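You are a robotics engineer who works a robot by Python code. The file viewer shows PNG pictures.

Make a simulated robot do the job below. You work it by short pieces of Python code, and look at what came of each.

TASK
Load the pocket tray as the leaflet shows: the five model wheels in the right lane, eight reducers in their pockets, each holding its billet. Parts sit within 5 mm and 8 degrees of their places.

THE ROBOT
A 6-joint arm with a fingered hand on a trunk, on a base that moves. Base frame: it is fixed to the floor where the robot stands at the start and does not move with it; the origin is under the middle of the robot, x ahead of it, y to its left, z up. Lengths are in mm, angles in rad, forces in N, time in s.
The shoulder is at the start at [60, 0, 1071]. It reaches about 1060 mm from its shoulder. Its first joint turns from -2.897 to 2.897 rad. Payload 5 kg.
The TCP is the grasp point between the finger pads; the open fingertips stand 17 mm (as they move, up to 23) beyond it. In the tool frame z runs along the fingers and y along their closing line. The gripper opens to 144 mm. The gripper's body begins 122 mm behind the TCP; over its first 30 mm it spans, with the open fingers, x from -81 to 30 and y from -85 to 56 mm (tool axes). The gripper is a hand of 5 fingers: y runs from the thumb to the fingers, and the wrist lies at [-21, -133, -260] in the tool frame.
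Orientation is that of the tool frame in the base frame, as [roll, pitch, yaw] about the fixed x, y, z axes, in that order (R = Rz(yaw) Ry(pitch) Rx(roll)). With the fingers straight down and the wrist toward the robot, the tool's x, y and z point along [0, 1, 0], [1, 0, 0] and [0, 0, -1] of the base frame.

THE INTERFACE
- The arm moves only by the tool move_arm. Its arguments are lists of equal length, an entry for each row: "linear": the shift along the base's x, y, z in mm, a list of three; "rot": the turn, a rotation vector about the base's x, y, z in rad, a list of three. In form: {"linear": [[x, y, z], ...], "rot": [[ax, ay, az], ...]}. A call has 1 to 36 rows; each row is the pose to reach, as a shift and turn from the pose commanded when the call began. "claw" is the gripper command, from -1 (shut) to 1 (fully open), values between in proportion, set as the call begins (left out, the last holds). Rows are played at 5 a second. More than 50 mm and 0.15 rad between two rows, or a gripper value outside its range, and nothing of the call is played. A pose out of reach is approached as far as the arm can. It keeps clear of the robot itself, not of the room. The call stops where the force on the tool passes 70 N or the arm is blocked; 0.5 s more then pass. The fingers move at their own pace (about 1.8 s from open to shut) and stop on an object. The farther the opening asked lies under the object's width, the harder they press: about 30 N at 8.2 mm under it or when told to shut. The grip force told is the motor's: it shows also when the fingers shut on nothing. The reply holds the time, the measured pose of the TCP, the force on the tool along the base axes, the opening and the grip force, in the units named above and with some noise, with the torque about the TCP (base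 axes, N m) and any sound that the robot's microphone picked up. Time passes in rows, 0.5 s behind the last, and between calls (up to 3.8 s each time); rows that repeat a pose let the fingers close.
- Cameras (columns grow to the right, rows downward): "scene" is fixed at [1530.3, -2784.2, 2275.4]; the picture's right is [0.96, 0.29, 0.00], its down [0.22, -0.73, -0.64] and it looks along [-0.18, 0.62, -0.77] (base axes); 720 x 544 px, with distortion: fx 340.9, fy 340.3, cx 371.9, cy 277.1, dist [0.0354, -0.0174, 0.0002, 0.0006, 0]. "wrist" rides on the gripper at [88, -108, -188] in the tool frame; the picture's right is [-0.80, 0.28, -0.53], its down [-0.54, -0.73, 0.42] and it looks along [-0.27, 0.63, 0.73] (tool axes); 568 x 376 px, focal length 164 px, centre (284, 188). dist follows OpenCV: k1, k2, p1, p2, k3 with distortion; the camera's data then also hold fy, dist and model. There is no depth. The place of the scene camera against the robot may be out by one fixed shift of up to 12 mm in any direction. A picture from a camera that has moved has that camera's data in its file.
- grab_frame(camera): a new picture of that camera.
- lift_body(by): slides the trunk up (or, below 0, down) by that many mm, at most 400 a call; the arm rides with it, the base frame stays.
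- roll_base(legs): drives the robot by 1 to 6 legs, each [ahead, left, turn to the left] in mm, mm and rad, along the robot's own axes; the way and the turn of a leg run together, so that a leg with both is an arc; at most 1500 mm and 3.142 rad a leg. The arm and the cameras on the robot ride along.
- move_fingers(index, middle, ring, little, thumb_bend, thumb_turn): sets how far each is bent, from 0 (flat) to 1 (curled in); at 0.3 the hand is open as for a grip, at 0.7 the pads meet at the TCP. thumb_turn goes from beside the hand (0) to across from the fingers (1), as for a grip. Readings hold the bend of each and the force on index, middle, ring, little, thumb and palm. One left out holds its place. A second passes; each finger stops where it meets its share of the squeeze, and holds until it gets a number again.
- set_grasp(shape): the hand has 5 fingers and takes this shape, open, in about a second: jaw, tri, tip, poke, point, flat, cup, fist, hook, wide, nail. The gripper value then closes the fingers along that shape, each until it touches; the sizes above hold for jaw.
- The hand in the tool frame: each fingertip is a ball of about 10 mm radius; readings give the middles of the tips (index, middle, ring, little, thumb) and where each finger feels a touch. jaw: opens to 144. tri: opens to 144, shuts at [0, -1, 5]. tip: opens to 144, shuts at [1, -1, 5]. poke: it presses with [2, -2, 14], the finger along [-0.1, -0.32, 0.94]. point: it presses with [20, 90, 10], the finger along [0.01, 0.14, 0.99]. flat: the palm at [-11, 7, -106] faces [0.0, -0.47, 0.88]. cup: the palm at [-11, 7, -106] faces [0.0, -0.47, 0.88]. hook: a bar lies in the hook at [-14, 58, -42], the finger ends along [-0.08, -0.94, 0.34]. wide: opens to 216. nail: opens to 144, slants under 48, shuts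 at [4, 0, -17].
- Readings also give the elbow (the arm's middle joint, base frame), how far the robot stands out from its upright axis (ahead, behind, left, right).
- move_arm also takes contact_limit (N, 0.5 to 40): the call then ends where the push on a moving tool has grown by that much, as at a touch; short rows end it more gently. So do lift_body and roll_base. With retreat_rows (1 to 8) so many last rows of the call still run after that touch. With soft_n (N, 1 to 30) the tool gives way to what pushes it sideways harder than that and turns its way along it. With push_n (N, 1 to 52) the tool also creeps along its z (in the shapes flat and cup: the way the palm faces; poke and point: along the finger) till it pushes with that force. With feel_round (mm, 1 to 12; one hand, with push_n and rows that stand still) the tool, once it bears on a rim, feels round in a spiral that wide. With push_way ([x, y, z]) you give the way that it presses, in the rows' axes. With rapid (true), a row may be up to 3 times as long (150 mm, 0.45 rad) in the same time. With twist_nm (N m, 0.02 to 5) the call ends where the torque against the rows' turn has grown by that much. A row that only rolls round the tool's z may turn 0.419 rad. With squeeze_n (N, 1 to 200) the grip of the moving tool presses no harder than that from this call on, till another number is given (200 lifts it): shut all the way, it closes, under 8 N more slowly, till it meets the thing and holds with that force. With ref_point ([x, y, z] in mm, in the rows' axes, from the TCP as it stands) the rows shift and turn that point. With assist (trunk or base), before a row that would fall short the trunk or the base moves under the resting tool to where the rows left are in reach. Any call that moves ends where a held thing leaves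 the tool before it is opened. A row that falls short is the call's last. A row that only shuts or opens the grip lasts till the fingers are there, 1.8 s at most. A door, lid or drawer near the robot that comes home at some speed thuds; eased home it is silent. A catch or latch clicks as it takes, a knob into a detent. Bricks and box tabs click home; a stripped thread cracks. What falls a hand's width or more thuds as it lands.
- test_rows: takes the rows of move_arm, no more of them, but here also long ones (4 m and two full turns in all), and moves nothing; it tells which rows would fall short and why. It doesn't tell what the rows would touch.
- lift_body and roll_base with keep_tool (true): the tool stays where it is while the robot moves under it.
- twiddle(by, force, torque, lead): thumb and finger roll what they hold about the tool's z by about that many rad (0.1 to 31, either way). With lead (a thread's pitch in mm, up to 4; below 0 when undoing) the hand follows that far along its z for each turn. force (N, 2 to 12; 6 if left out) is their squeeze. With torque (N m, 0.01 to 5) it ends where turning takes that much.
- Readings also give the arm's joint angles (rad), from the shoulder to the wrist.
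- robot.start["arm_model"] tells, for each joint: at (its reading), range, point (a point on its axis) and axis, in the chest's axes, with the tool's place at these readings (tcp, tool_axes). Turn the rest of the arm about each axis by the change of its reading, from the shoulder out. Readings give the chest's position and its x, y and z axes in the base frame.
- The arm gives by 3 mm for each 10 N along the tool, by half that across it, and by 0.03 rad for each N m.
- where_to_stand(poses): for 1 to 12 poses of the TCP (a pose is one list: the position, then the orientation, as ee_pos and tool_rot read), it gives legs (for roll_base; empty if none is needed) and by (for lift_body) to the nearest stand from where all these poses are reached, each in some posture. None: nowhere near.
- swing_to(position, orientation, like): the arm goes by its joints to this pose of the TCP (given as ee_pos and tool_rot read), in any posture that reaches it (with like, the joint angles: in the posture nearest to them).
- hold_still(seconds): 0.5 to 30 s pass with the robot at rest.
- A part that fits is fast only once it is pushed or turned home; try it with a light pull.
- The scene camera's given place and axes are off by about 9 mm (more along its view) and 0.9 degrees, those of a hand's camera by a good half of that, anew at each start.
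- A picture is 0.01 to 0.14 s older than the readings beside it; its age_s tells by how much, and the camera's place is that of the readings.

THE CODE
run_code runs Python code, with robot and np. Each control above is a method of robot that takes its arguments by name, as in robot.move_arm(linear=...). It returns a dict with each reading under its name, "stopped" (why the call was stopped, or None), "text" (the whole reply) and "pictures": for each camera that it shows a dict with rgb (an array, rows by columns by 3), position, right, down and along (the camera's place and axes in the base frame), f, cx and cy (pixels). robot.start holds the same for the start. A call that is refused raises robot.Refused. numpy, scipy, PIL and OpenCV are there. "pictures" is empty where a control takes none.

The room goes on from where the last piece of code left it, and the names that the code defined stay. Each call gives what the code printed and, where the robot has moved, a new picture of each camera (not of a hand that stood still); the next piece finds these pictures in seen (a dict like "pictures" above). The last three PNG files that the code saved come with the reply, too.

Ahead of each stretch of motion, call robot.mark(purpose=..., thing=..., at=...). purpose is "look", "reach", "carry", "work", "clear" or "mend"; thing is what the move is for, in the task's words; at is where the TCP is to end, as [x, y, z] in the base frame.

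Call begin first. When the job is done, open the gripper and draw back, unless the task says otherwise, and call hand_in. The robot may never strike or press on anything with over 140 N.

Request:
begin()

```text
The code runs in /workdir/runs/start0.
clock: 0.0
ee_pos: [502.8, 142.4, 1038.2]
tool_rot: [3.141, 0.001, 1.57]
wrist_force: [0.3, -0.2, -0.5]
ft_torque: [0.03, -0.01, -0.02]
opening: 143.7
grip_force: 0.1
shape: jaw
bend: [0.3, 0.3, 0.3, 0.3, 0.3, 0.97]
finger forces: [0.1, 0.1, 0.0, 0.0, 0.1, 0.1]
fingertips: [[7.6, 81.3, 5.4], [-16.1, 81.5, 5.6], [-39.6, 83.5, -0.1], [-61.4, 79.7, -26.2], [0.1, -82.7, 2.7]]
joint angles: [-0.37, -0.279, 0.0, 2.251, -0.578, 0.691, 0.459]
elbow: [5.5, -24.1, 1423.3]
trunk travel left (down, up): [-480.0, 110.0]
robot x, y, heading: [-2.3, -0.5, -0.002]
stands out: [612.0, 319.0, 319.0, 319.0]
chest position: [0.3, -0.6, 1071.3]
chest axes: [[1.0, 0.0, -0.0003], [0.0, 1.0, -0.0006], [0.0003, 0.0006, 1.0]]
at 0 s; pictures: scene, wrist
```

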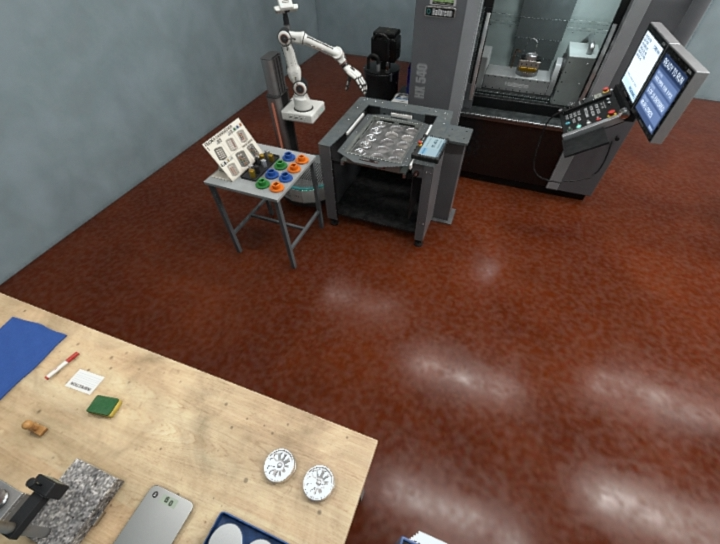

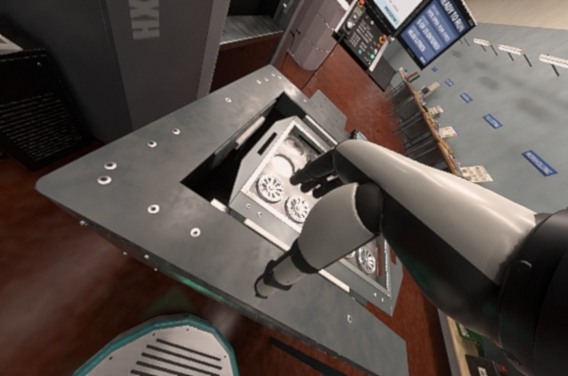

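```python
from PIL import Image
import cv2
print(robot.start.keys())
for k,v in robot.start['pictures'].items():
    print(k,{a:b for a,b in v.items() if a!='rgb'})
print(robot.start['arm_model'])
s=robot.start['pictures']['scene']['rgb']
def crop(im,x0,y0,x1,y1,k,name):
    c=im[y0:y1,x0:x1]
    c=cv2.resize(c,None,fx=k,fy=k,interpolation=cv2.INTER_CUBIC)
    Image.fromarray(c).save(name)
crop(s,190,100,340,220,8,'a.png')
crop(s,320,80,480,200,8,'b.png')
crop(robot.start['pictures']['wrist']['rgb'],0,0,568,376,2.5,'c.png')
```

```text
dict_keys(['stopped', 'text', 'clock', 'ee_pos', 'tool_rot', 'wrist_force', 'ft_torque', 'opening', 'grip_force', 'shape', 'bend', 'finger forces', 'fingertips', 'joint angles', 'elbow', 'trunk travel left (down, up)', 'robot x, y, heading', 'stands out', 'chest position', 'chest axes', 'pictures', 'arm_model'])
scene {'position': array([ 1530.3, -2784.2,  2275.4]), 'right': array([0.9578, 0.2873, 0.    ]), 'down': array([ 0.2202, -0.734 , -0.6424]), 'along': array([-0.1846,  0.6153, -0.7663]), 'f': 340.9, 'cx': 371.9, 'cy': 277.1, 'fy': 340.3, 'dist': array([ 0.0354, -0.0174,  0.0002,  0.0006,  0.    ]), 'model': 'radial', 'age_s': 0.099}
wrist {'position': array([ 396.2,  230.3, 1223.4]), 'right': array([ 0.284 , -0.7965,  0.5339]), 'down': array([-0.7254, -0.5426, -0.4235]), 'along': array([ 0.627 , -0.267 , -0.7318]), 'f': 164.3, 'cx': 284.0, 'cy': 188.0, 'age_s': 0.034}
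{'at': [-0.37071, -0.27995, 0.0, 2.2513, -0.57735, 0.69098, 0.45885], 'range': [[-2.86234, 2.86234], [-1.46608, 2.05949], [0.0, 0.0], [0.03491, 2.56563], [-2.86234, 2.86234], [-2.86234, 2.86234], [-3.00197, 3.00197]], 'point': [[59.7, -0.6, -171.4], [59.6, -0.7, 0.3], [32.3, -11.4, 102.2], [3.5, -22.7, 351.0], [130.4, 26.6, 335.9], [369.9, 119.8, 227.3], [412.0, 119.8, 171.4]], 'axis': [[0.0003, 0.0006, -1.0], [-0.3622, 0.9321, 0.0005], [0.0, 0.0, 0.0], [-0.3622, 0.9321, 0.0005], [0.8584, 0.3338, -0.3894], [-0.0051, 0.7767, -0.6298], [0.6021, 0.0005, -0.7984]], 'slides': [False, False, False, False, False, False, False], 'tcp': [503.3, 141.2, -32.9], 'tool_axes': [[0.0, 1.0, 0.0006], [1.0, 0.0, 0.0004], [0.0004, 0.0006, -1.0]]}
at 0 s; pictures: a.png, b.png, c.png
```

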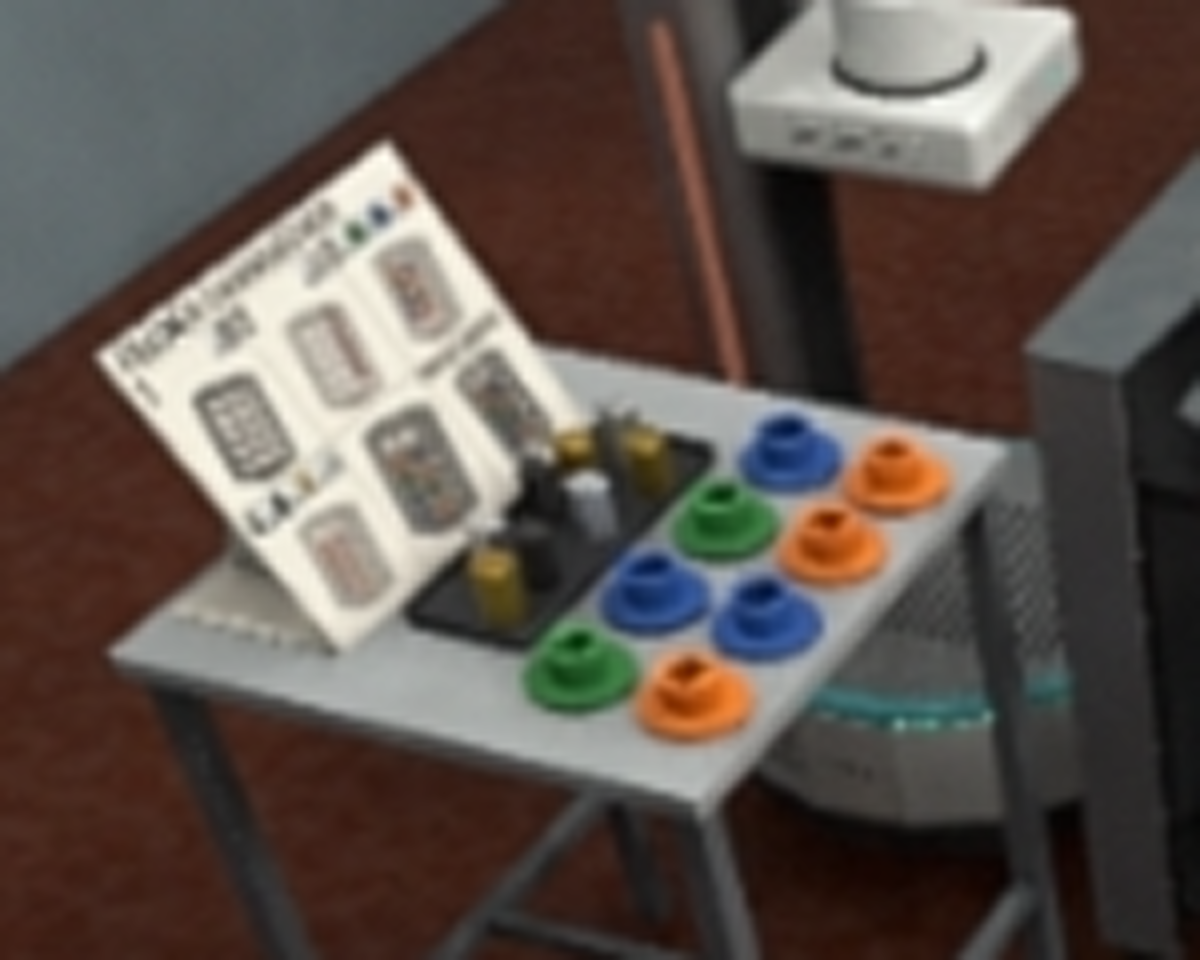

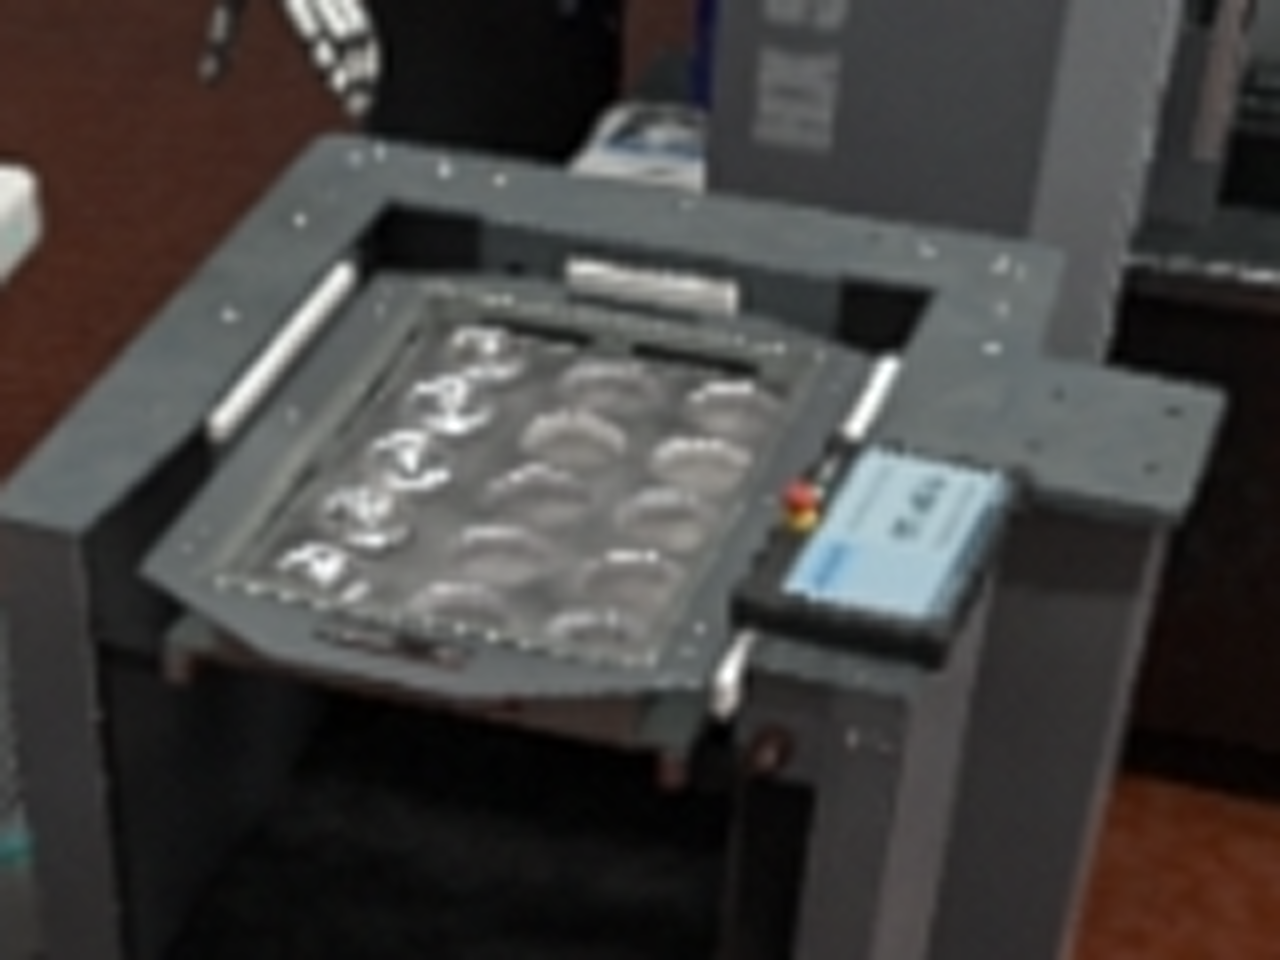

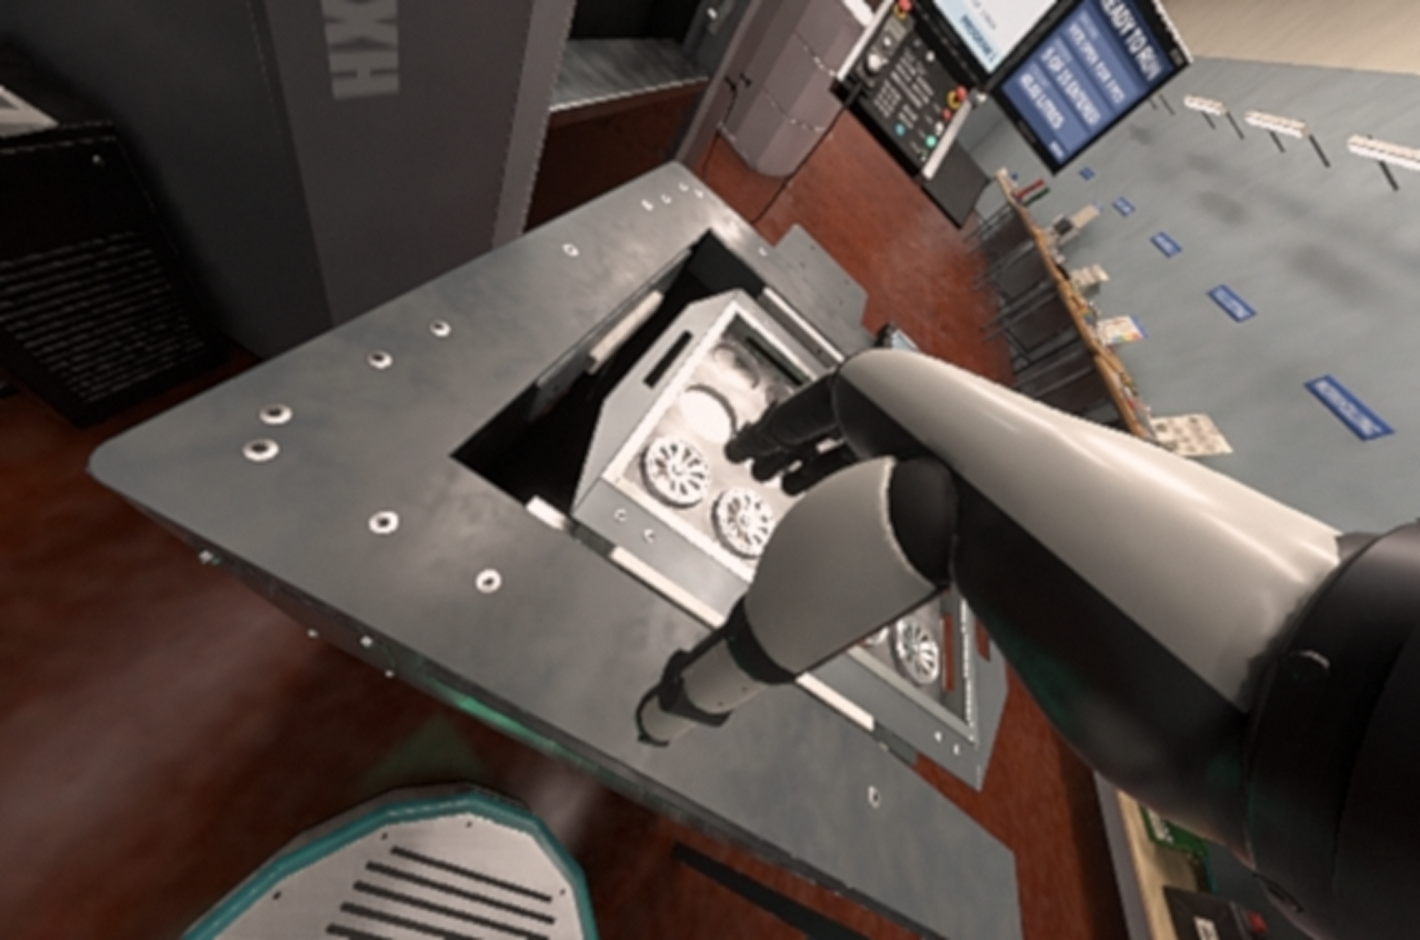

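```python
from scipy.spatial.transform import Rotation as Rot
np.set_printoptions(precision=1,suppress=True,linewidth=160)
def ray(c,u,v):
    if 'dist' in c:
        K=np.array([[c['f'],0,c['cx']],[0,c['fy'],c['cy']],[0,0,1]])
        x,y=cv2.undistortPoints(np.array([[[u,v]]],float),K,np.array(c['dist']))[0,0]
    else:
        x=(u-c['cx'])/c['f'];y=(v-c['cy'])/c['f']
    d=x*np.array(c['right'])+y*np.array(c['down'])+np.array(c['along'])
    return np.array(c['position'],float),d/np.linalg.norm(d)
def onz(c,u,v,z):
    o,d=ray(c,u,v);return o+d*(z-o[2])/d[2]
def proj(c,P):
    P=np.atleast_2d(np.array(P,float))-c['position']
    Q=np.stack([P@c['right'],P@c['down'],P@c['along']],1)
    x=Q[:,0]/Q[:,2];y=Q[:,1]/Q[:,2]
    if 'dist' in c:
        k1,k2,p1,p2,k3=c['dist'];r2=x*x+y*y
        g=1+k1*r2+k2*r2**2+k3*r2**3
        x,y=x*g+2*p1*x*y+p2*(r2+2*x*x),y*g+p1*(r2+2*y*y)+2*p2*x*y
    return np.stack([c['f']*x+c['cx'],c.get('fy',c['f'])*y+c['cy']],1)
def tri(obs):
    A=np.zeros((3,3));b=np.zeros(3);rs=[ray(*o) for o in obs]
    for o,d in rs:
        M=np.eye(3)-np.outer(d,d);A+=M;b+=M@o
    P=np.linalg.solve(A,b)
    return P,[round(float(np.linalg.norm(np.cross(P-o,d))),1) for o,d in rs]
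S0=robot.start['pictures']['scene'];W0=robot.start['pictures']['wrist']
def sb(x,y): return (S0,320+(x+.5)/8-.5,80+(y+.5)/8-.5)
def sa(x,y): return (S0,190+(x+.5)/8-.5,100+(y+.5)/8-.5)
def wc(x,y): return (W0,(x+.5)/2.5-.5,(y+.5)/2.5-.5)
print('inner corner',tri([sb(388,202),wc(452,455)]))
print('inner corner2',tri([sb(932,290),wc(709,229)]))
print('outer',tri([sb(322,132),wc(80,462)]))
print('outer2',tri([sb(1060,245),wc(675,160)]))
print('wheel1',tri([sb(485,350),wc(677,470)]))
print('wheel2',tri([sb(447,400),wc(745,520)]))
print('wheel5',tri([sb(320,570),wc(918,650)]))
for z in (750,800,850,900):
    print(z,[onz(*sa(*p),z) for p in [(110,655),(700,805),(1008,447),(540,345)]])
# legs
print(onz(S0,294,267,0),onz(S0,240,251,0),onz(S0,324,227,0))
# stack scene
fr=[robot.grab_frame(camera='scene')['pictures']['scene']['rgb'].astype(float) for i in range(12)]
Sm=np.mean(fr,0).astype(np.uint8)
crop(Sm,195,110,275,190,14,'a.png')
crop(Sm,180,0,500,280,4,'b.png')
```

```text
inner corner (array([559.2, 317.9, 870.6]), [3.4, 3.4])
inner corner2 (array([1196.1,  276.5,  864.6]), [9.5, 9.5])
outer (array([441.8, 442.4, 885.8]), [0.5, 0.5])
outer2 (array([1316.1,  404.7,  869.5]), [12.2, 12.2])
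wheel1 (array([727.5, 125.6, 809.7]), [7.4, 7.4])
wheel2 (array([718.8,   8.3, 809.6]), [5.9, 5.9])
wheel5 (array([ 692.3, -352.6,  806.2]), [3.7, 3.7])
750 [array([ -328.7, -1020.5,   750. ]), array([  304.1, -1064.2,   750. ]), array([ 337.1, -431.7,  750. ]), array([-223. , -391.4,  750. ])]
800 [array([ -267.8, -1078.3,   800. ]), array([  344.3, -1120.6,   800. ]), array([ 376.2, -508.8,  800. ]), array([-165.5, -469.9,  800. ])]
850 [array([ -206.9, -1136.1,   850. ]), array([  384.5, -1177. ,   850. ]), array([ 415.3, -585.9,  850. ]), array([-108. , -548.3,  850. ])]
900 [array([ -145.9, -1193.9,   900. ]), array([  424.7, -1233.4,   900. ]), array([ 454.4, -663. ,  900. ]), array([ -50.5, -626.7,  900. ])]
[  282.8 -1044.      0. ] [ -279.3 -1005.5     0. ] [ 340.1 -471.3    0. ]
at 0 s; pictures: a.png, b.png
```

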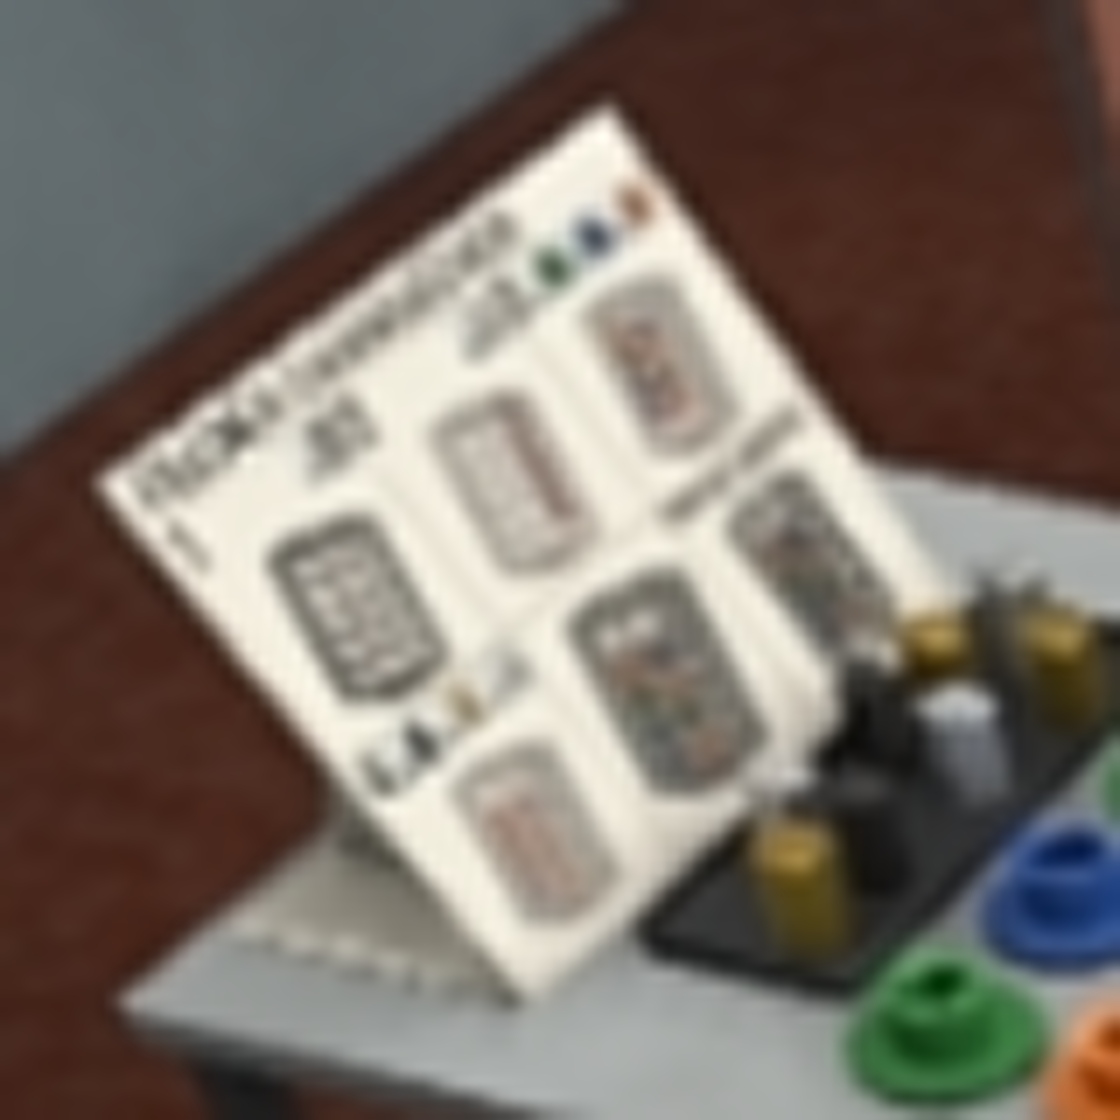

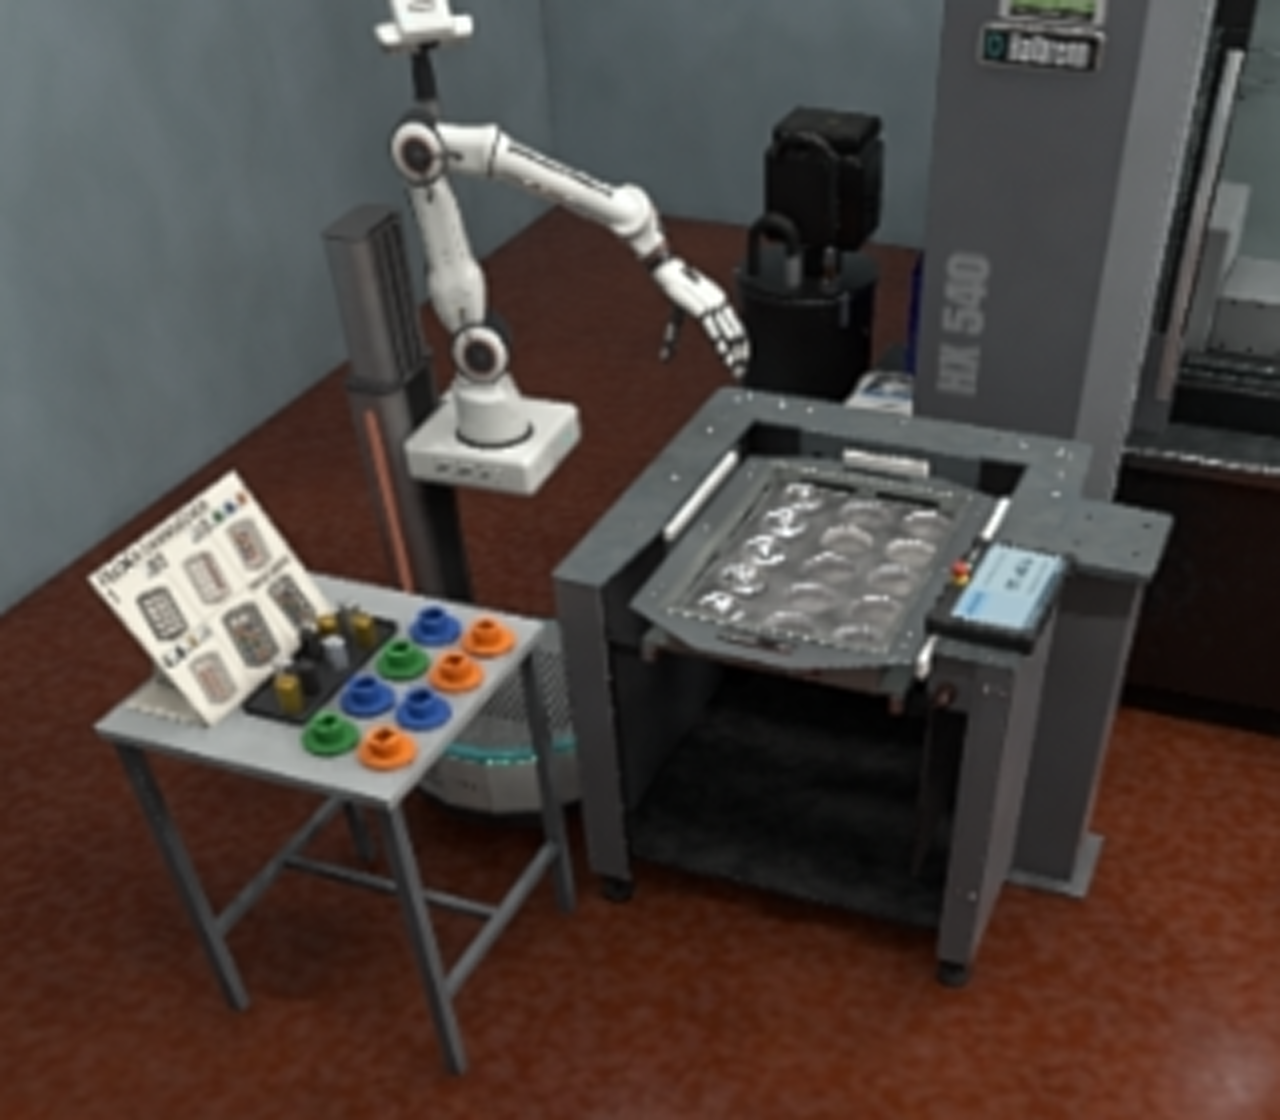

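```python
from scipy.optimize import least_squares
AM=robot.start['arm_model']
q_at=np.array(AM['at']);PT=np.array(AM['point']);AX=np.array(AM['axis']);RNG=np.array(AM['range'])
T0=np.array(AM['tcp']);R0=np.array(AM['tool_axes']).T
IDX=[0,1,3,4,5,6]
def fk(q,chest=np.array([0.3,-0.6,1071.3]),head=0.,pts=False):
    R=np.eye(3);t=np.zeros(3);P=[]
    for i in IDX:
        P.append(R@PT[i]+t)
        Ri=Rot.from_rotvec(AX[i]/np.linalg.norm(AX[i])*(q[i]-q_at[i])).as_matrix()
        t=R@(PT[i]-Ri@PT[i])+t;R=R@Ri
    H=Rot.from_euler('z',head).as_matrix()
    if pts: return np.array([H@p+chest for p in P])
    return H@(R@T0+t)+chest,H@R@R0
def ik(p,R,q0,chest=np.array([0.3,-0.6,1071.3]),head=0.):
    def f(x):
        q=np.zeros(7);q[IDX]=x
        a,B=fk(q,chest,head)
        return np.r_[a-p,300*Rot.from_matrix(B@R.T).as_rotvec()]
    x0=np.clip(np.array(q0)[IDX],RNG[IDX,0]+1e-3,RNG[IDX,1]-1e-3)
    r=least_squares(f,x0,bounds=(RNG[IDX,0],RNG[IDX,1]),max_nfev=60)
    q=np.zeros(7);q[IDX]=r.x
    return q,np.linalg.norm(r.fun)
def Rdown(yaw_deg,tilt_deg=0):
    # yaw: direction of tool y in base; tilt>0 swings the fingers toward +y tool
    a=np.radians(yaw_deg)
    y=np.array([np.cos(a),np.sin(a),0]);z=np.array([0,0,-1.]);x=np.cross(y,z)
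    R=np.stack([x,y,z],1)
    return R@Rot.from_euler('x',-np.radians(tilt_deg)).as_matrix()
def Rof(r): return Rot.from_euler('xyz',r['tool_rot']).as_matrix()
Rs=Rof(robot.start);ps=np.array(robot.start['ee_pos'])
CP=Rs.T@(W0['position']-ps);CR=Rs.T@np.stack([W0['right'],W0['down'],W0['along']],1)
np.set_printoptions(precision=3)
print(CP,CR)
def camat(p,R):
    M=R@CR
    return dict(position=p+R@CP,right=M[:,0],down=M[:,1],along=M[:,2],f=164.3,cx=284.,cy=188.)
def s14(x,y): return (S0,195+(x+.5)/14-.5,110+(y+.5)/14-.5)
BL=onz(*s14(530,1000),752);print('BL',BL)
# fit leaflet rectangle
def lf(x):
    yaw,lean,w,h=x
    u=np.array([-np.sin(yaw),np.cos(yaw),0]);n=np.array([np.cos(yaw),np.sin(yaw),0]);v=-n*np.sin(lean)+np.array([0,0,np.cos(lean)])
    return np.array([BL,BL+h*v,BL+h*v+w*u,BL+w*u,BL+w*u+0.25*h*v,BL+0.4*w*u])
def res(x):
    q=proj(S0,lf(x));a=np.array(s14(95,485)[1:]);b=np.array(s14(608,103)[1:]);c=np.array(s14(950,600)[1:]);d=np.array(s14(720,830)[1:])
    def ld(p,A,B): e=(B-A)/np.linalg.norm(B-A);return e[0]*(p-A)[1]-e[1]*(p-A)[0]
    return np.r_[q[1]-a,q[2]-b,ld(c,q[2],q[3]),ld(d,q[0],q[3])]
r=least_squares(res,[0,.5,400,400]);print(r.x,r.fun);LF=lf(r.x)[:4];print(LF)
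red_px=[(790,462),(897,480),(727,523),(833,548),(655,597),(767,622),(581,675),(695,701)]
for p in red_px: print(onz(*sa(*p),760))
```

```text
[  87.63  -106.56  -185.351] [[-0.797 -0.543 -0.266]
 [ 0.285 -0.725  0.627]
 [-0.533  0.424  0.732]]
BL [-122.32  -953.018  752.   ]
[ -0.069   0.526 430.54  307.79 ] [ 0.368 -0.365 -0.383  0.342  0.545  0.226]
[[-122.32  -953.018  752.   ]
 [-276.417 -942.391 1018.225]
 [-246.797 -512.871 1018.225]
 [ -92.7   -523.498  752.   ]]
[ 143.627 -538.674  760.   ]
[ 261.489 -537.481  760.   ]
[ 132.565 -658.992  760.   ]
[ 251.731 -668.491  760.   ]
[ 124.044 -795.756  760.   ]
[ 245.125 -801.981  760.   ]
[ 117.396 -930.801  760.   ]
[ 237.234 -936.46   760.   ]
at 0 s; pictures: none, as the robot has not moved
```

```python
poly=np.array([(635,745),(640,690),(675,650),(740,590),(770,500),(720,460),(730,430),(850,345),(920,345),(1340,530),(1420,515),(1420,940),(1230,900),(1050,735),(940,600),(800,685),(700,745)])/2.5
mask=np.zeros((376,568),np.uint8);cv2.fillPoly(mask,[poly.astype(np.int32)],1)
free=(1-mask).astype(np.uint8);free[0]=free[-1]=0;free[:,0]=free[:,-1]=0
DT=cv2.distanceTransform(free,cv2.DIST_L2,5)
gu,gv=np.meshgrid(np.linspace(0,1,7),np.linspace(0,1,5))
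G=LF[0]+gu.reshape(-1,1)*(LF[3]-LF[0])+gv.reshape(-1,1)*(LF[1]-LF[0])
eu=(LF[3]-LF[0]);eu/=np.linalg.norm(eu);ev=(LF[1]-LF[0]);ev/=np.linalg.norm(ev);en=np.cross(eu,ev)
HP=np.array([[9,92,15],[-60,90,-20],[0,-92,13],[30,100,-60],[-80,100,-60],[88,-108,-188],[-21,-133,-260],[0,0,0]],float)
def score(p,R):
    c=camat(p,R)
    if ((G-c['position'])@c['along']).min()<30: return None
    uv=proj(c,G)
    if uv.min()<3 or uv[:,0].max()>564 or uv[:,1].max()>372: return None
    if DT[uv[:,1].astype(int),uv[:,0].astype(int)].min()<4: return None
    H=p+HP@R.T
    if ((H-LF[0])@en).min()<90 or H[:,2].min()<900: return None
    J=np.stack([proj(c,G+eu)-uv,proj(c,G+ev)-uv],2)
    s=np.linalg.svd(J,compute_uv=False)[:,1]
    return 0.5*s.min()+0.5*s.mean()
rng=np.random.default_rng(0);out=[]
for i in range(120000):
    yaw=rng.uniform(-200,-80);t=rng.uniform(-20,40);t2=rng.uniform(-35,35)
    R=Rdown(yaw,t)@Rot.from_euler('y',np.radians(t2)).as_matrix()
    cp=np.array([rng.uniform(-60,200),rng.uniform(-900,-550),rng.uniform(980,1220)])
    p=cp-R@CP
    s=score(p,R)
    if s: out.append((s,yaw,t,t2,p,R))
out.sort(key=lambda a:-a[0])
q0=np.array(robot.start['joint angles'])
qmid,e=ik(np.array([250,-600,1050.]),Rdown(-90),q0+np.array([1.5,.3,0,-.3,0,0,0]));print(qmid,e)
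for o in out[:25]:
    q,e=ik(o[4],o[5],qmid);print(np.round(o[:4],2),o[4].round(),q.round(2),round(e,1))
```

```text
[ 1.223  0.163  0.     1.757 -0.545  0.737  0.38 ] 1.503969817064857e-13
[   0.46 -148.9    17.47  -30.71] [-113. -537. 1106.] [ 1.47  0.29  0.    1.65 -1.62  1.73  0.8 ] 0.0
[   0.44 -148.32   18.54  -29.76] [-111. -572. 1113.] [ 1.47  0.36  0.    1.54 -1.63  1.72  0.78] 0.0
[   0.44 -146.05   16.93  -34.5 ] [-105. -535. 1139.] [ 1.44  0.28  0.    1.59 -1.67  1.8   0.65] 0.0
[   0.43 -142.14   17.78  -33.88] [-132. -514. 1124.] [ 1.49  0.17  0.    1.77 -1.64  1.63  0.76] 0.0
[   0.43 -147.96   11.23  -24.96] [-116. -566. 1105.] [ 1.53  0.3   0.    1.56 -1.44  1.59  0.74] 0.0
[   0.43 -144.09   19.47  -34.82] [-107. -530. 1077.] [ 1.43  0.29  0.    1.75 -1.68  1.69  0.88] 0.0
[   0.43 -172.41   29.5     1.41] [ -86. -528. 1083.] [ 1.38  0.18  0.    1.91 -1.7   1.69  1.58] 0.0
[   0.43 -145.81   22.05  -32.02] [-104. -579. 1103.] [ 1.43  0.38  0.    1.57 -1.71  1.73  0.83] 0.0
[   0.43 -157.02   16.83  -27.87] [ -85. -572. 1089.] [ 1.44  0.46  0.    1.43 -1.63  1.89  0.78] 0.0
[   0.42 -145.34    6.28  -33.12] [-103. -560. 1117.] [ 1.51  0.37  0.    1.44 -1.48  1.76  0.49] 0.0
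[   0.42 -138.06   24.57  -31.58] [-147. -584. 1132.] [ 1.5   0.26  0.    1.68 -1.71  1.5   0.89] 0.0
[   0.42 -159.28   20.97  -15.31] [ -92. -554. 1105.] [ 1.44  0.26  0.    1.67 -1.58  1.68  1.09] 0.0
[   0.42 -163.17   16.14  -22.35] [-102. -598. 1112.] [ 1.49  0.51  0.    1.27 -1.61  1.93  0.75] 0.0
[   0.42 -140.69   24.65  -32.52] [-125. -577. 1122.] [ 1.46  0.3   0.    1.66 -1.74  1.61  0.88] 0.0
[   0.42 -158.63   15.72  -19.1 ] [ -92. -585. 1088.] [ 1.48  0.4   0.    1.48 -1.51  1.72  0.93] 0.0
[   0.42 -154.71   17.89  -27.22] [ -62. -531. 1067.] [ 1.38  0.34  0.    1.66 -1.61  1.82  0.94] 0.0
[   0.42 -164.48   17.8   -13.51] [ -74. -558. 1073.] [ 1.43  0.32  0.    1.63 -1.52  1.73  1.14] 0.0
[   0.41 -199.33   22.06   27.42] [ -12. -500.  987.] [ 1.2   0.31  0.    2.03 -1.6   1.76  2.32] 0.0
[   0.41 -145.63   21.34  -32.36] [ -95. -511. 1126.] [ 1.4   0.19  0.    1.77 -1.7   1.77  0.82] 0.0
[   0.41 -149.93   29.83  -23.48] [ -98. -584. 1095.] [ 1.4   0.35  0.    1.68 -1.78  1.69  1.11] 0.0
[   0.41 -156.67   18.26  -17.81] [ -75. -525. 1094.] [ 1.42  0.2   0.    1.76 -1.54  1.68  1.06] 0.0
[   0.41 -154.74   13.45  -24.79] [ -84. -567. 1103.] [ 1.46  0.37  0.    1.48 -1.53  1.79  0.78] 0.0
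[   0.41 -160.06    9.8   -18.14] [ -81. -531. 1082.] [ 1.49  0.26  0.    1.64 -1.4   1.69  0.94] 0.0
[   0.41 -147.65    7.57  -25.19] [ -85. -526. 1097.] [ 1.49  0.21  0.    1.66 -1.39  1.62  0.73] 0.0
[   0.41 -194.4    18.19   15.26] [  -6. -546.  964.] [ 1.28  0.43  0.    1.8  -1.47  1.71  2.05] 0.0
at 0 s; pictures: none, as the robot has not moved
```

```python
from scipy.spatial.transform import Slerp
import pickle
ST=dict(p=ps.copy(),R=Rs.copy(),last=robot.start)
PICS={'W0':W0}
def upd(r,show=True):
    ST['last']=r
    if show: print('t',r['clock'],'stop',r['stopped'],'p',r['ee_pos'],'F',r['wrist_force'],'T',r['ft_torque'],'open',r['opening'],'grip',r['grip_force'],'ff',r['finger forces'], {k:r[k] for k in r if 'sound' in k or 'heard' in k})
    return r
def resync(r=None):
    r=r or ST['last'];ST['p']=np.array(r['ee_pos'],float);ST['R']=Rof(r)
def plan(wps,step=42,rstep=0.12,blend=40,p0=None,R0_=None,ease=True):
    P=[ST['p'] if p0 is None else p0];RR=[ST['R'] if R0_ is None else R0_]
    for p,R in wps: P.append(np.array(p,float));RR.append(RR[-1] if R is None else R)
    # dense polyline in cost units
    dp=[P[0]];dq=[Rot.from_matrix(RR[0]).as_quat()]
    for i in range(len(P)-1):
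        d=np.linalg.norm(P[i+1]-P[i]);a=Rot.from_matrix(RR[i+1]@RR[i].T).magnitude()
        n=max(1,int(np.ceil(max(d,a*step/rstep))))
        sl=Slerp([0,1],Rot.from_matrix([RR[i],RR[i+1]]))
        ts=np.arange(1,n+1)/n
        for t,q in zip(ts,sl(ts).as_quat()):
            if q@dq[-1]<0:q=-q
            dp.append(P[i]+t*(P[i+1]-P[i]));dq.append(q)
    X=np.c_[np.array(dp),np.array(dq)]
    if blend and len(P)>2:
        Y=X.copy();N=len(X);cs=np.vstack([np.zeros(7),np.cumsum(X,0)])
        for i in range(N):
            w=min(blend,i,N-1-i);Y[i]=(cs[i+w+1]-cs[i-w])/(2*w+1)
        X=Y
    Q=Rot.from_quat(X[:,3:])
    c=np.maximum(np.linalg.norm(np.diff(X[:,:3],axis=0),axis=1)/step,(Q[1:]*Q[:-1].inv()).magnitude()/rstep)+1e-9
    s=np.r_[0,np.cumsum(c)];L=s[-1]
    if ease and L>1.5:
        n=int(np.ceil(L+1));w=np.ones(n);w[0]=w[-1]=0.5
    else:
        n=max(1,int(np.ceil(L)));w=np.ones(n)
    ss=np.cumsum(w)/w.sum()*L
    Z=np.stack([np.interp(ss,s,X[:,k]) for k in range(7)],1)
    return [(z[:3],Rot.from_quat(z[3:]).as_matrix()) for z in Z]
def torows(rows):
    return dict(linear=[(p-ST['p']).tolist() for p,R in rows],rot=[Rot.from_matrix(R@ST['R'].T).as_rotvec().tolist() for p,R in rows])
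def play(rows,show=True,**kw):
    for i in range(0,len(rows),36):
        ch=rows[i:i+36]
        r=robot.move_arm(**torows(ch),**kw);upd(r,show)
        if r['stopped']:
            resync(r);print(r['text']);return r
        ST['p'],ST['R']=ch[-1][0].copy(),ch[-1][1].copy()
    return r
def go(wps,step=42,rstep=0.12,blend=40,hold=0,ease=True,**kw):
    rows=plan(wps,step,rstep,blend,ease=ease);rows+= [rows[-1]]*hold
    return play(rows,**kw)
def chk(rows,q=None,chest=None,head=None):
    r=ST['last'];q=np.array(r['joint angles']) if q is None else q
    chest=np.array(r['chest position']) if chest is None else chest;head=r['robot x, y, heading'][2] if head is None else head
    em=0;dm=0;Qs=[]
    for p,R in rows:
        q2,e=ik(p,R,q,chest,head);em=max(em,e);dm=max(dm,np.abs(q2-q).max());q=q2;Qs.append(q)
    Qs=np.array(Qs);print('err %.1f maxdq %.2f'%(em,dm),'end',q.round(2),'min',Qs.min(0).round(2),'max',Qs.max(0).round(2));return q
def snap(name,n=4):
    fs=[robot.grab_frame(camera='wrist')['pictures']['wrist'] for i in range(n)]
    c=dict(fs[-1]);c['rgb']=np.mean([f['rgb'].astype(float) for f in fs],0).round().astype(np.uint8)
    for k in ('position','right','down','along'): c[k]=np.mean([f[k] for f in fs],0)
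    PICS[name]=c;return c
def big(c,name,k=2.5,box=None):
    b=box or (0,0,c['rgb'].shape[1],c['rgb'].shape[0]);crop(c['rgb'],*b,k,name)
A=(np.array([610,-300,1030.]),Rdown(-40))
B=(np.array([230,-660,1010.]),Rdown(-115))
C=(np.array([-78,-560,1075.]),Rdown(-164.5,17.8)@Rot.from_euler('y',np.radians(-13.5)).as_matrix())
print(score(*C))
r1=plan([A]);r2=plan([((470,-540,1030),Rdown(-75)),B],p0=A[0],R0_=A[1]);r3=plan([C],p0=B[0],R0_=B[1])
q=chk(r1);q=chk(r2,q);q=chk(r3,q)
print(robot.test_rows(**torows([r1[5],A,r2[5],B,r3[4],C]))['text'])
robot.mark(purpose='look',thing='leaflet',at=C[0].tolist())
r=play(r1);big(snap('A'),'a.png')
r=play(r2);big(snap('B'),'b.png')
```

```text
0.4178135554365422
err 0.0 maxdq 0.10 end [ 0.48  0.17  0.    1.8  -0.41  0.64  0.22] min [-0.33 -0.28  0.    1.8  -0.57  0.6   0.19] max [ 0.48  0.17  0.    2.26 -0.38  0.69  0.45]
err 0.0 maxdq 0.08 end [ 1.2   0.39  0.    1.55 -0.89  0.96  0.9 ] min [ 0.51  0.17  0.    1.55 -0.89  0.64  0.24] max [ 1.2   0.39  0.    1.8  -0.43  0.96  0.9 ]
err 0.0 maxdq 0.09 end [ 1.44  0.33  0.    1.62 -1.52  1.72  1.13] min [ 1.2   0.3   0.    1.57 -1.52  1.01  0.94] max [ 1.44  0.38  0.    1.65 -0.94  1.72  1.13]
every row is in reach
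fingertips at the last pose, as now bent (base frame): [[-151.0, -589.0, 1093.0], [-158.0, -565.0, 1098.0], [-161.0, -544.0, 1108.0], [-153.0, -526.0, 1137.0], [-2.0, -539.0, 1046.0]]
t 3.5 stop None p [609.1, -300.9, 1029.4] F [-0.4, -0.2, -0.4] T [-0.01, 0.02, -0.02] open 143.7 grip 0.0 ff [0.0, 0.0, 0.0, 0.1, 0.0, 0.0] {}
t 6.9 stop None p [230.8, -659.4, 1010.1] F [0.2, 0.1, -0.5] T [0.02, 0.01, 0.0] open 144.0 grip 0.0 ff [0.0, 0.0, 0.0, 0.1, 0.0, 0.0] {}
at 7 s; pictures: scene, wrist, a.png, b.png
```

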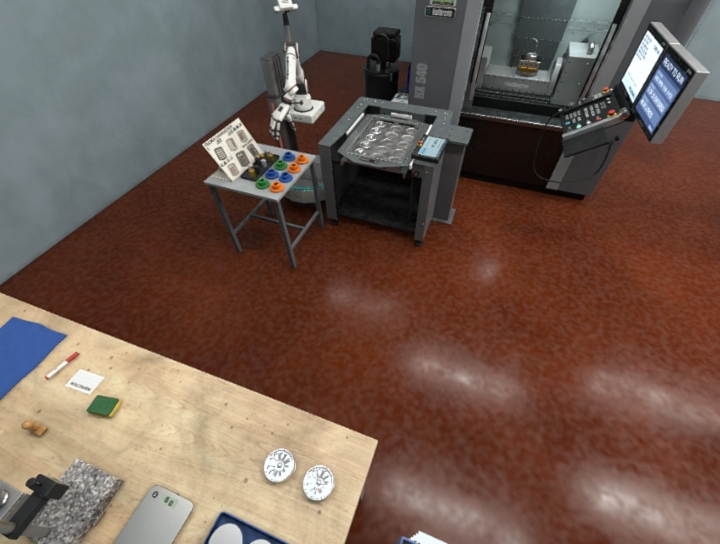

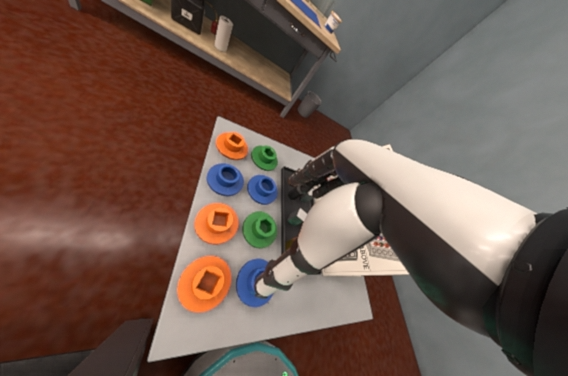

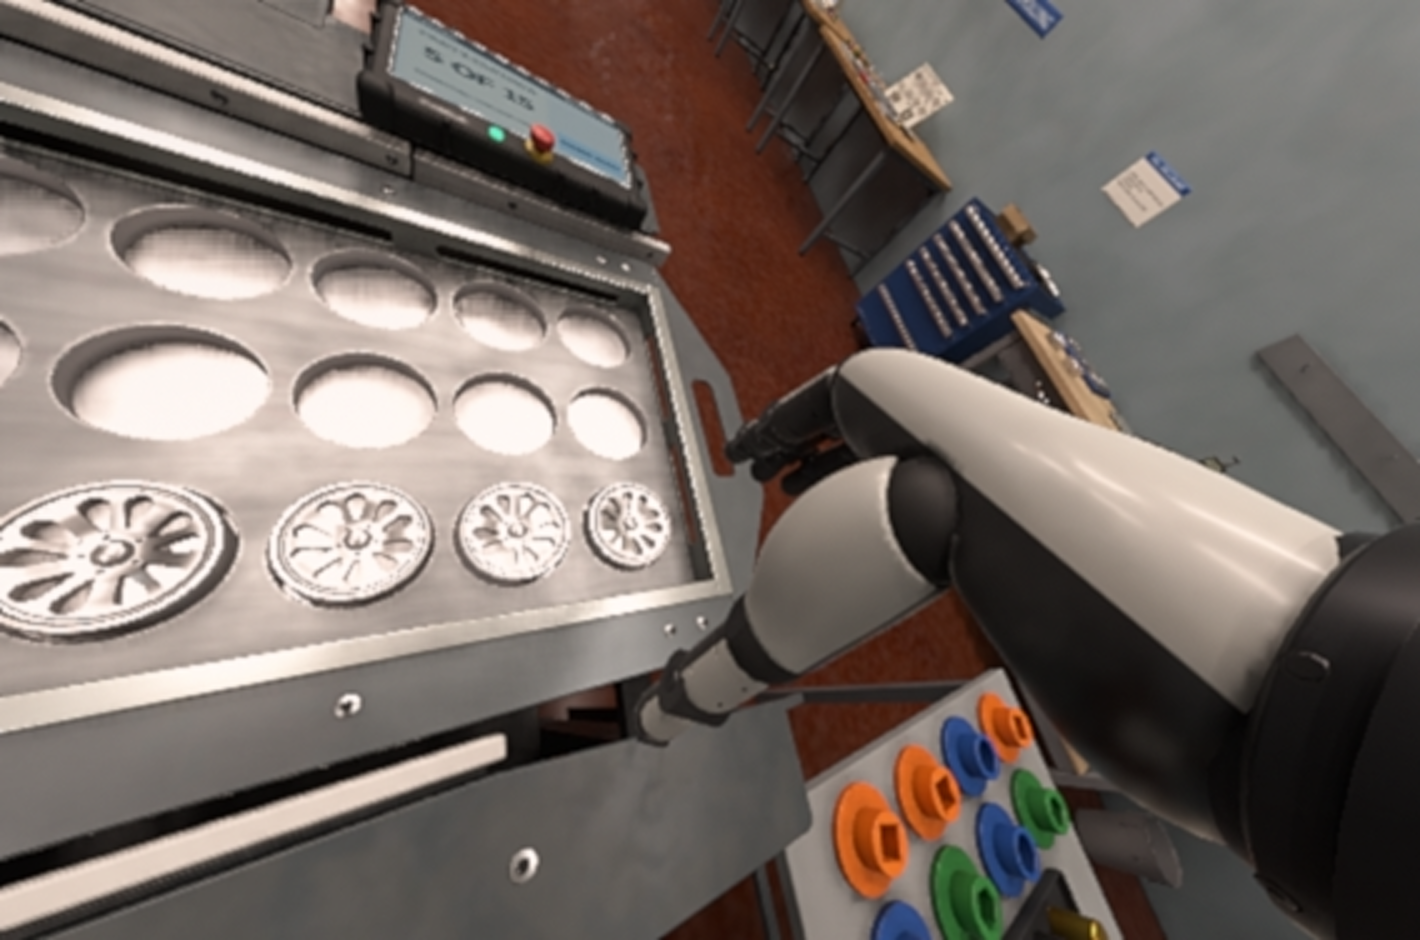

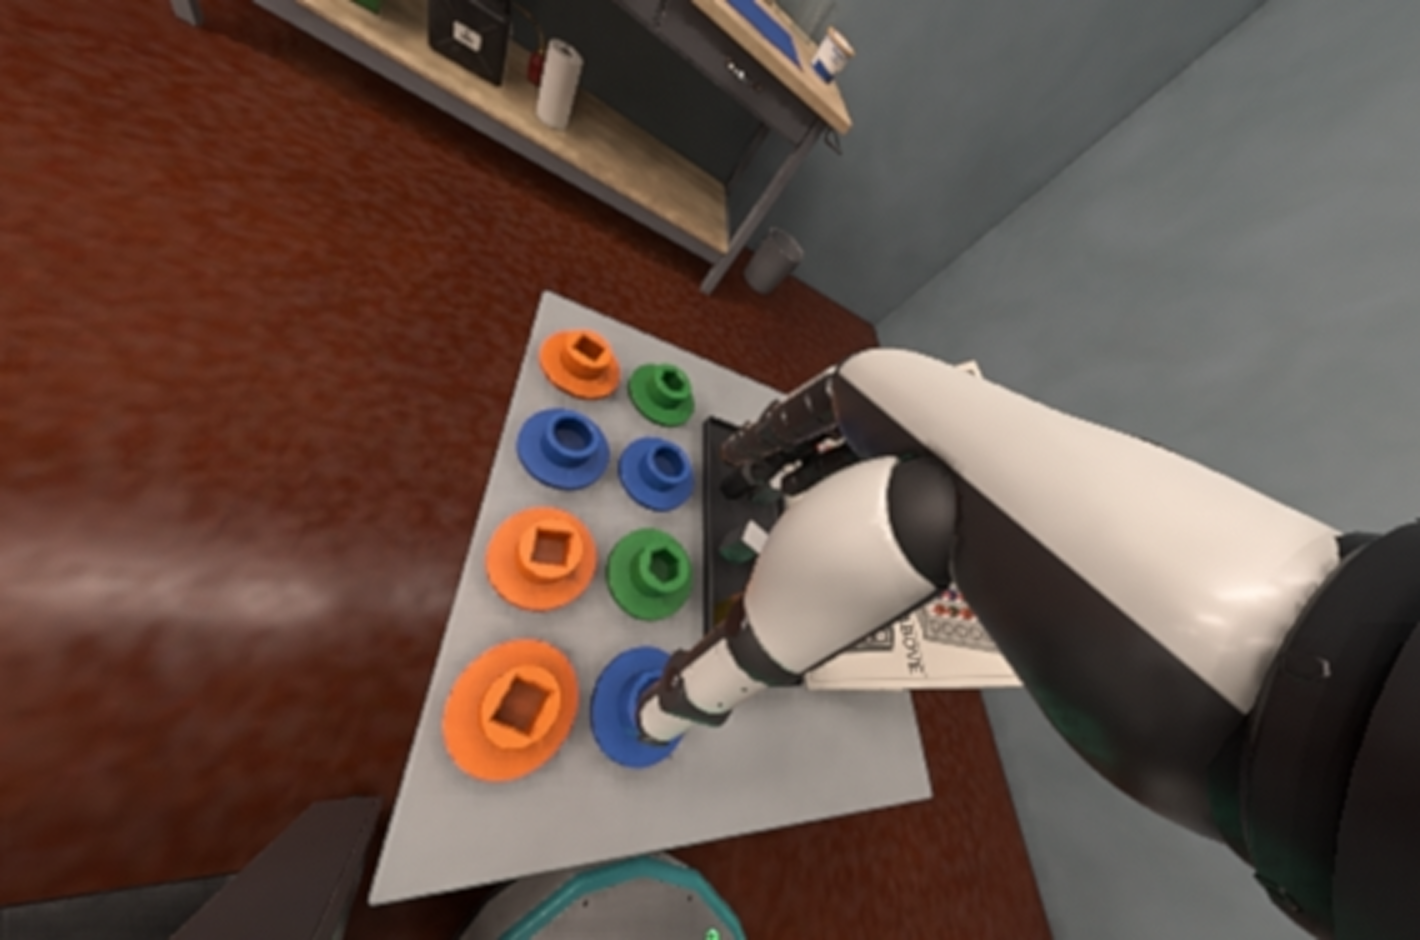

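```python
r=play(r3);c=snap('C',10);big(c,'a.png')
def rectify(c,O,eu,ev,w,h,k):
    U,V=np.meshgrid(np.arange(int(w*k))/k,np.arange(int(h*k))/k)
    P=O+U.reshape(-1,1)*eu+V.reshape(-1,1)*ev
    uv=proj(c,P).astype(np.float32).reshape(U.shape+(2,))
    return cv2.remap(c['rgb'],uv[...,0],uv[...,1],cv2.INTER_LANCZOS4)
Image.fromarray(rectify(c,LF[1]-20*eu+20*ev,eu,-ev,470,350,3)).save('b.png')
```

```text
t 10.0 stop None p [-77.9, -562.4, 1075.3] F [0.2, -0.1, 1.1] T [-0.01, 0.03, -0.02] open 144.0 grip 0.1 ff [0.1, 0.0, 0.0, 0.0, 0.1, 0.1] {}
at 10 s; pictures: scene, wrist, a.png, b.png
```

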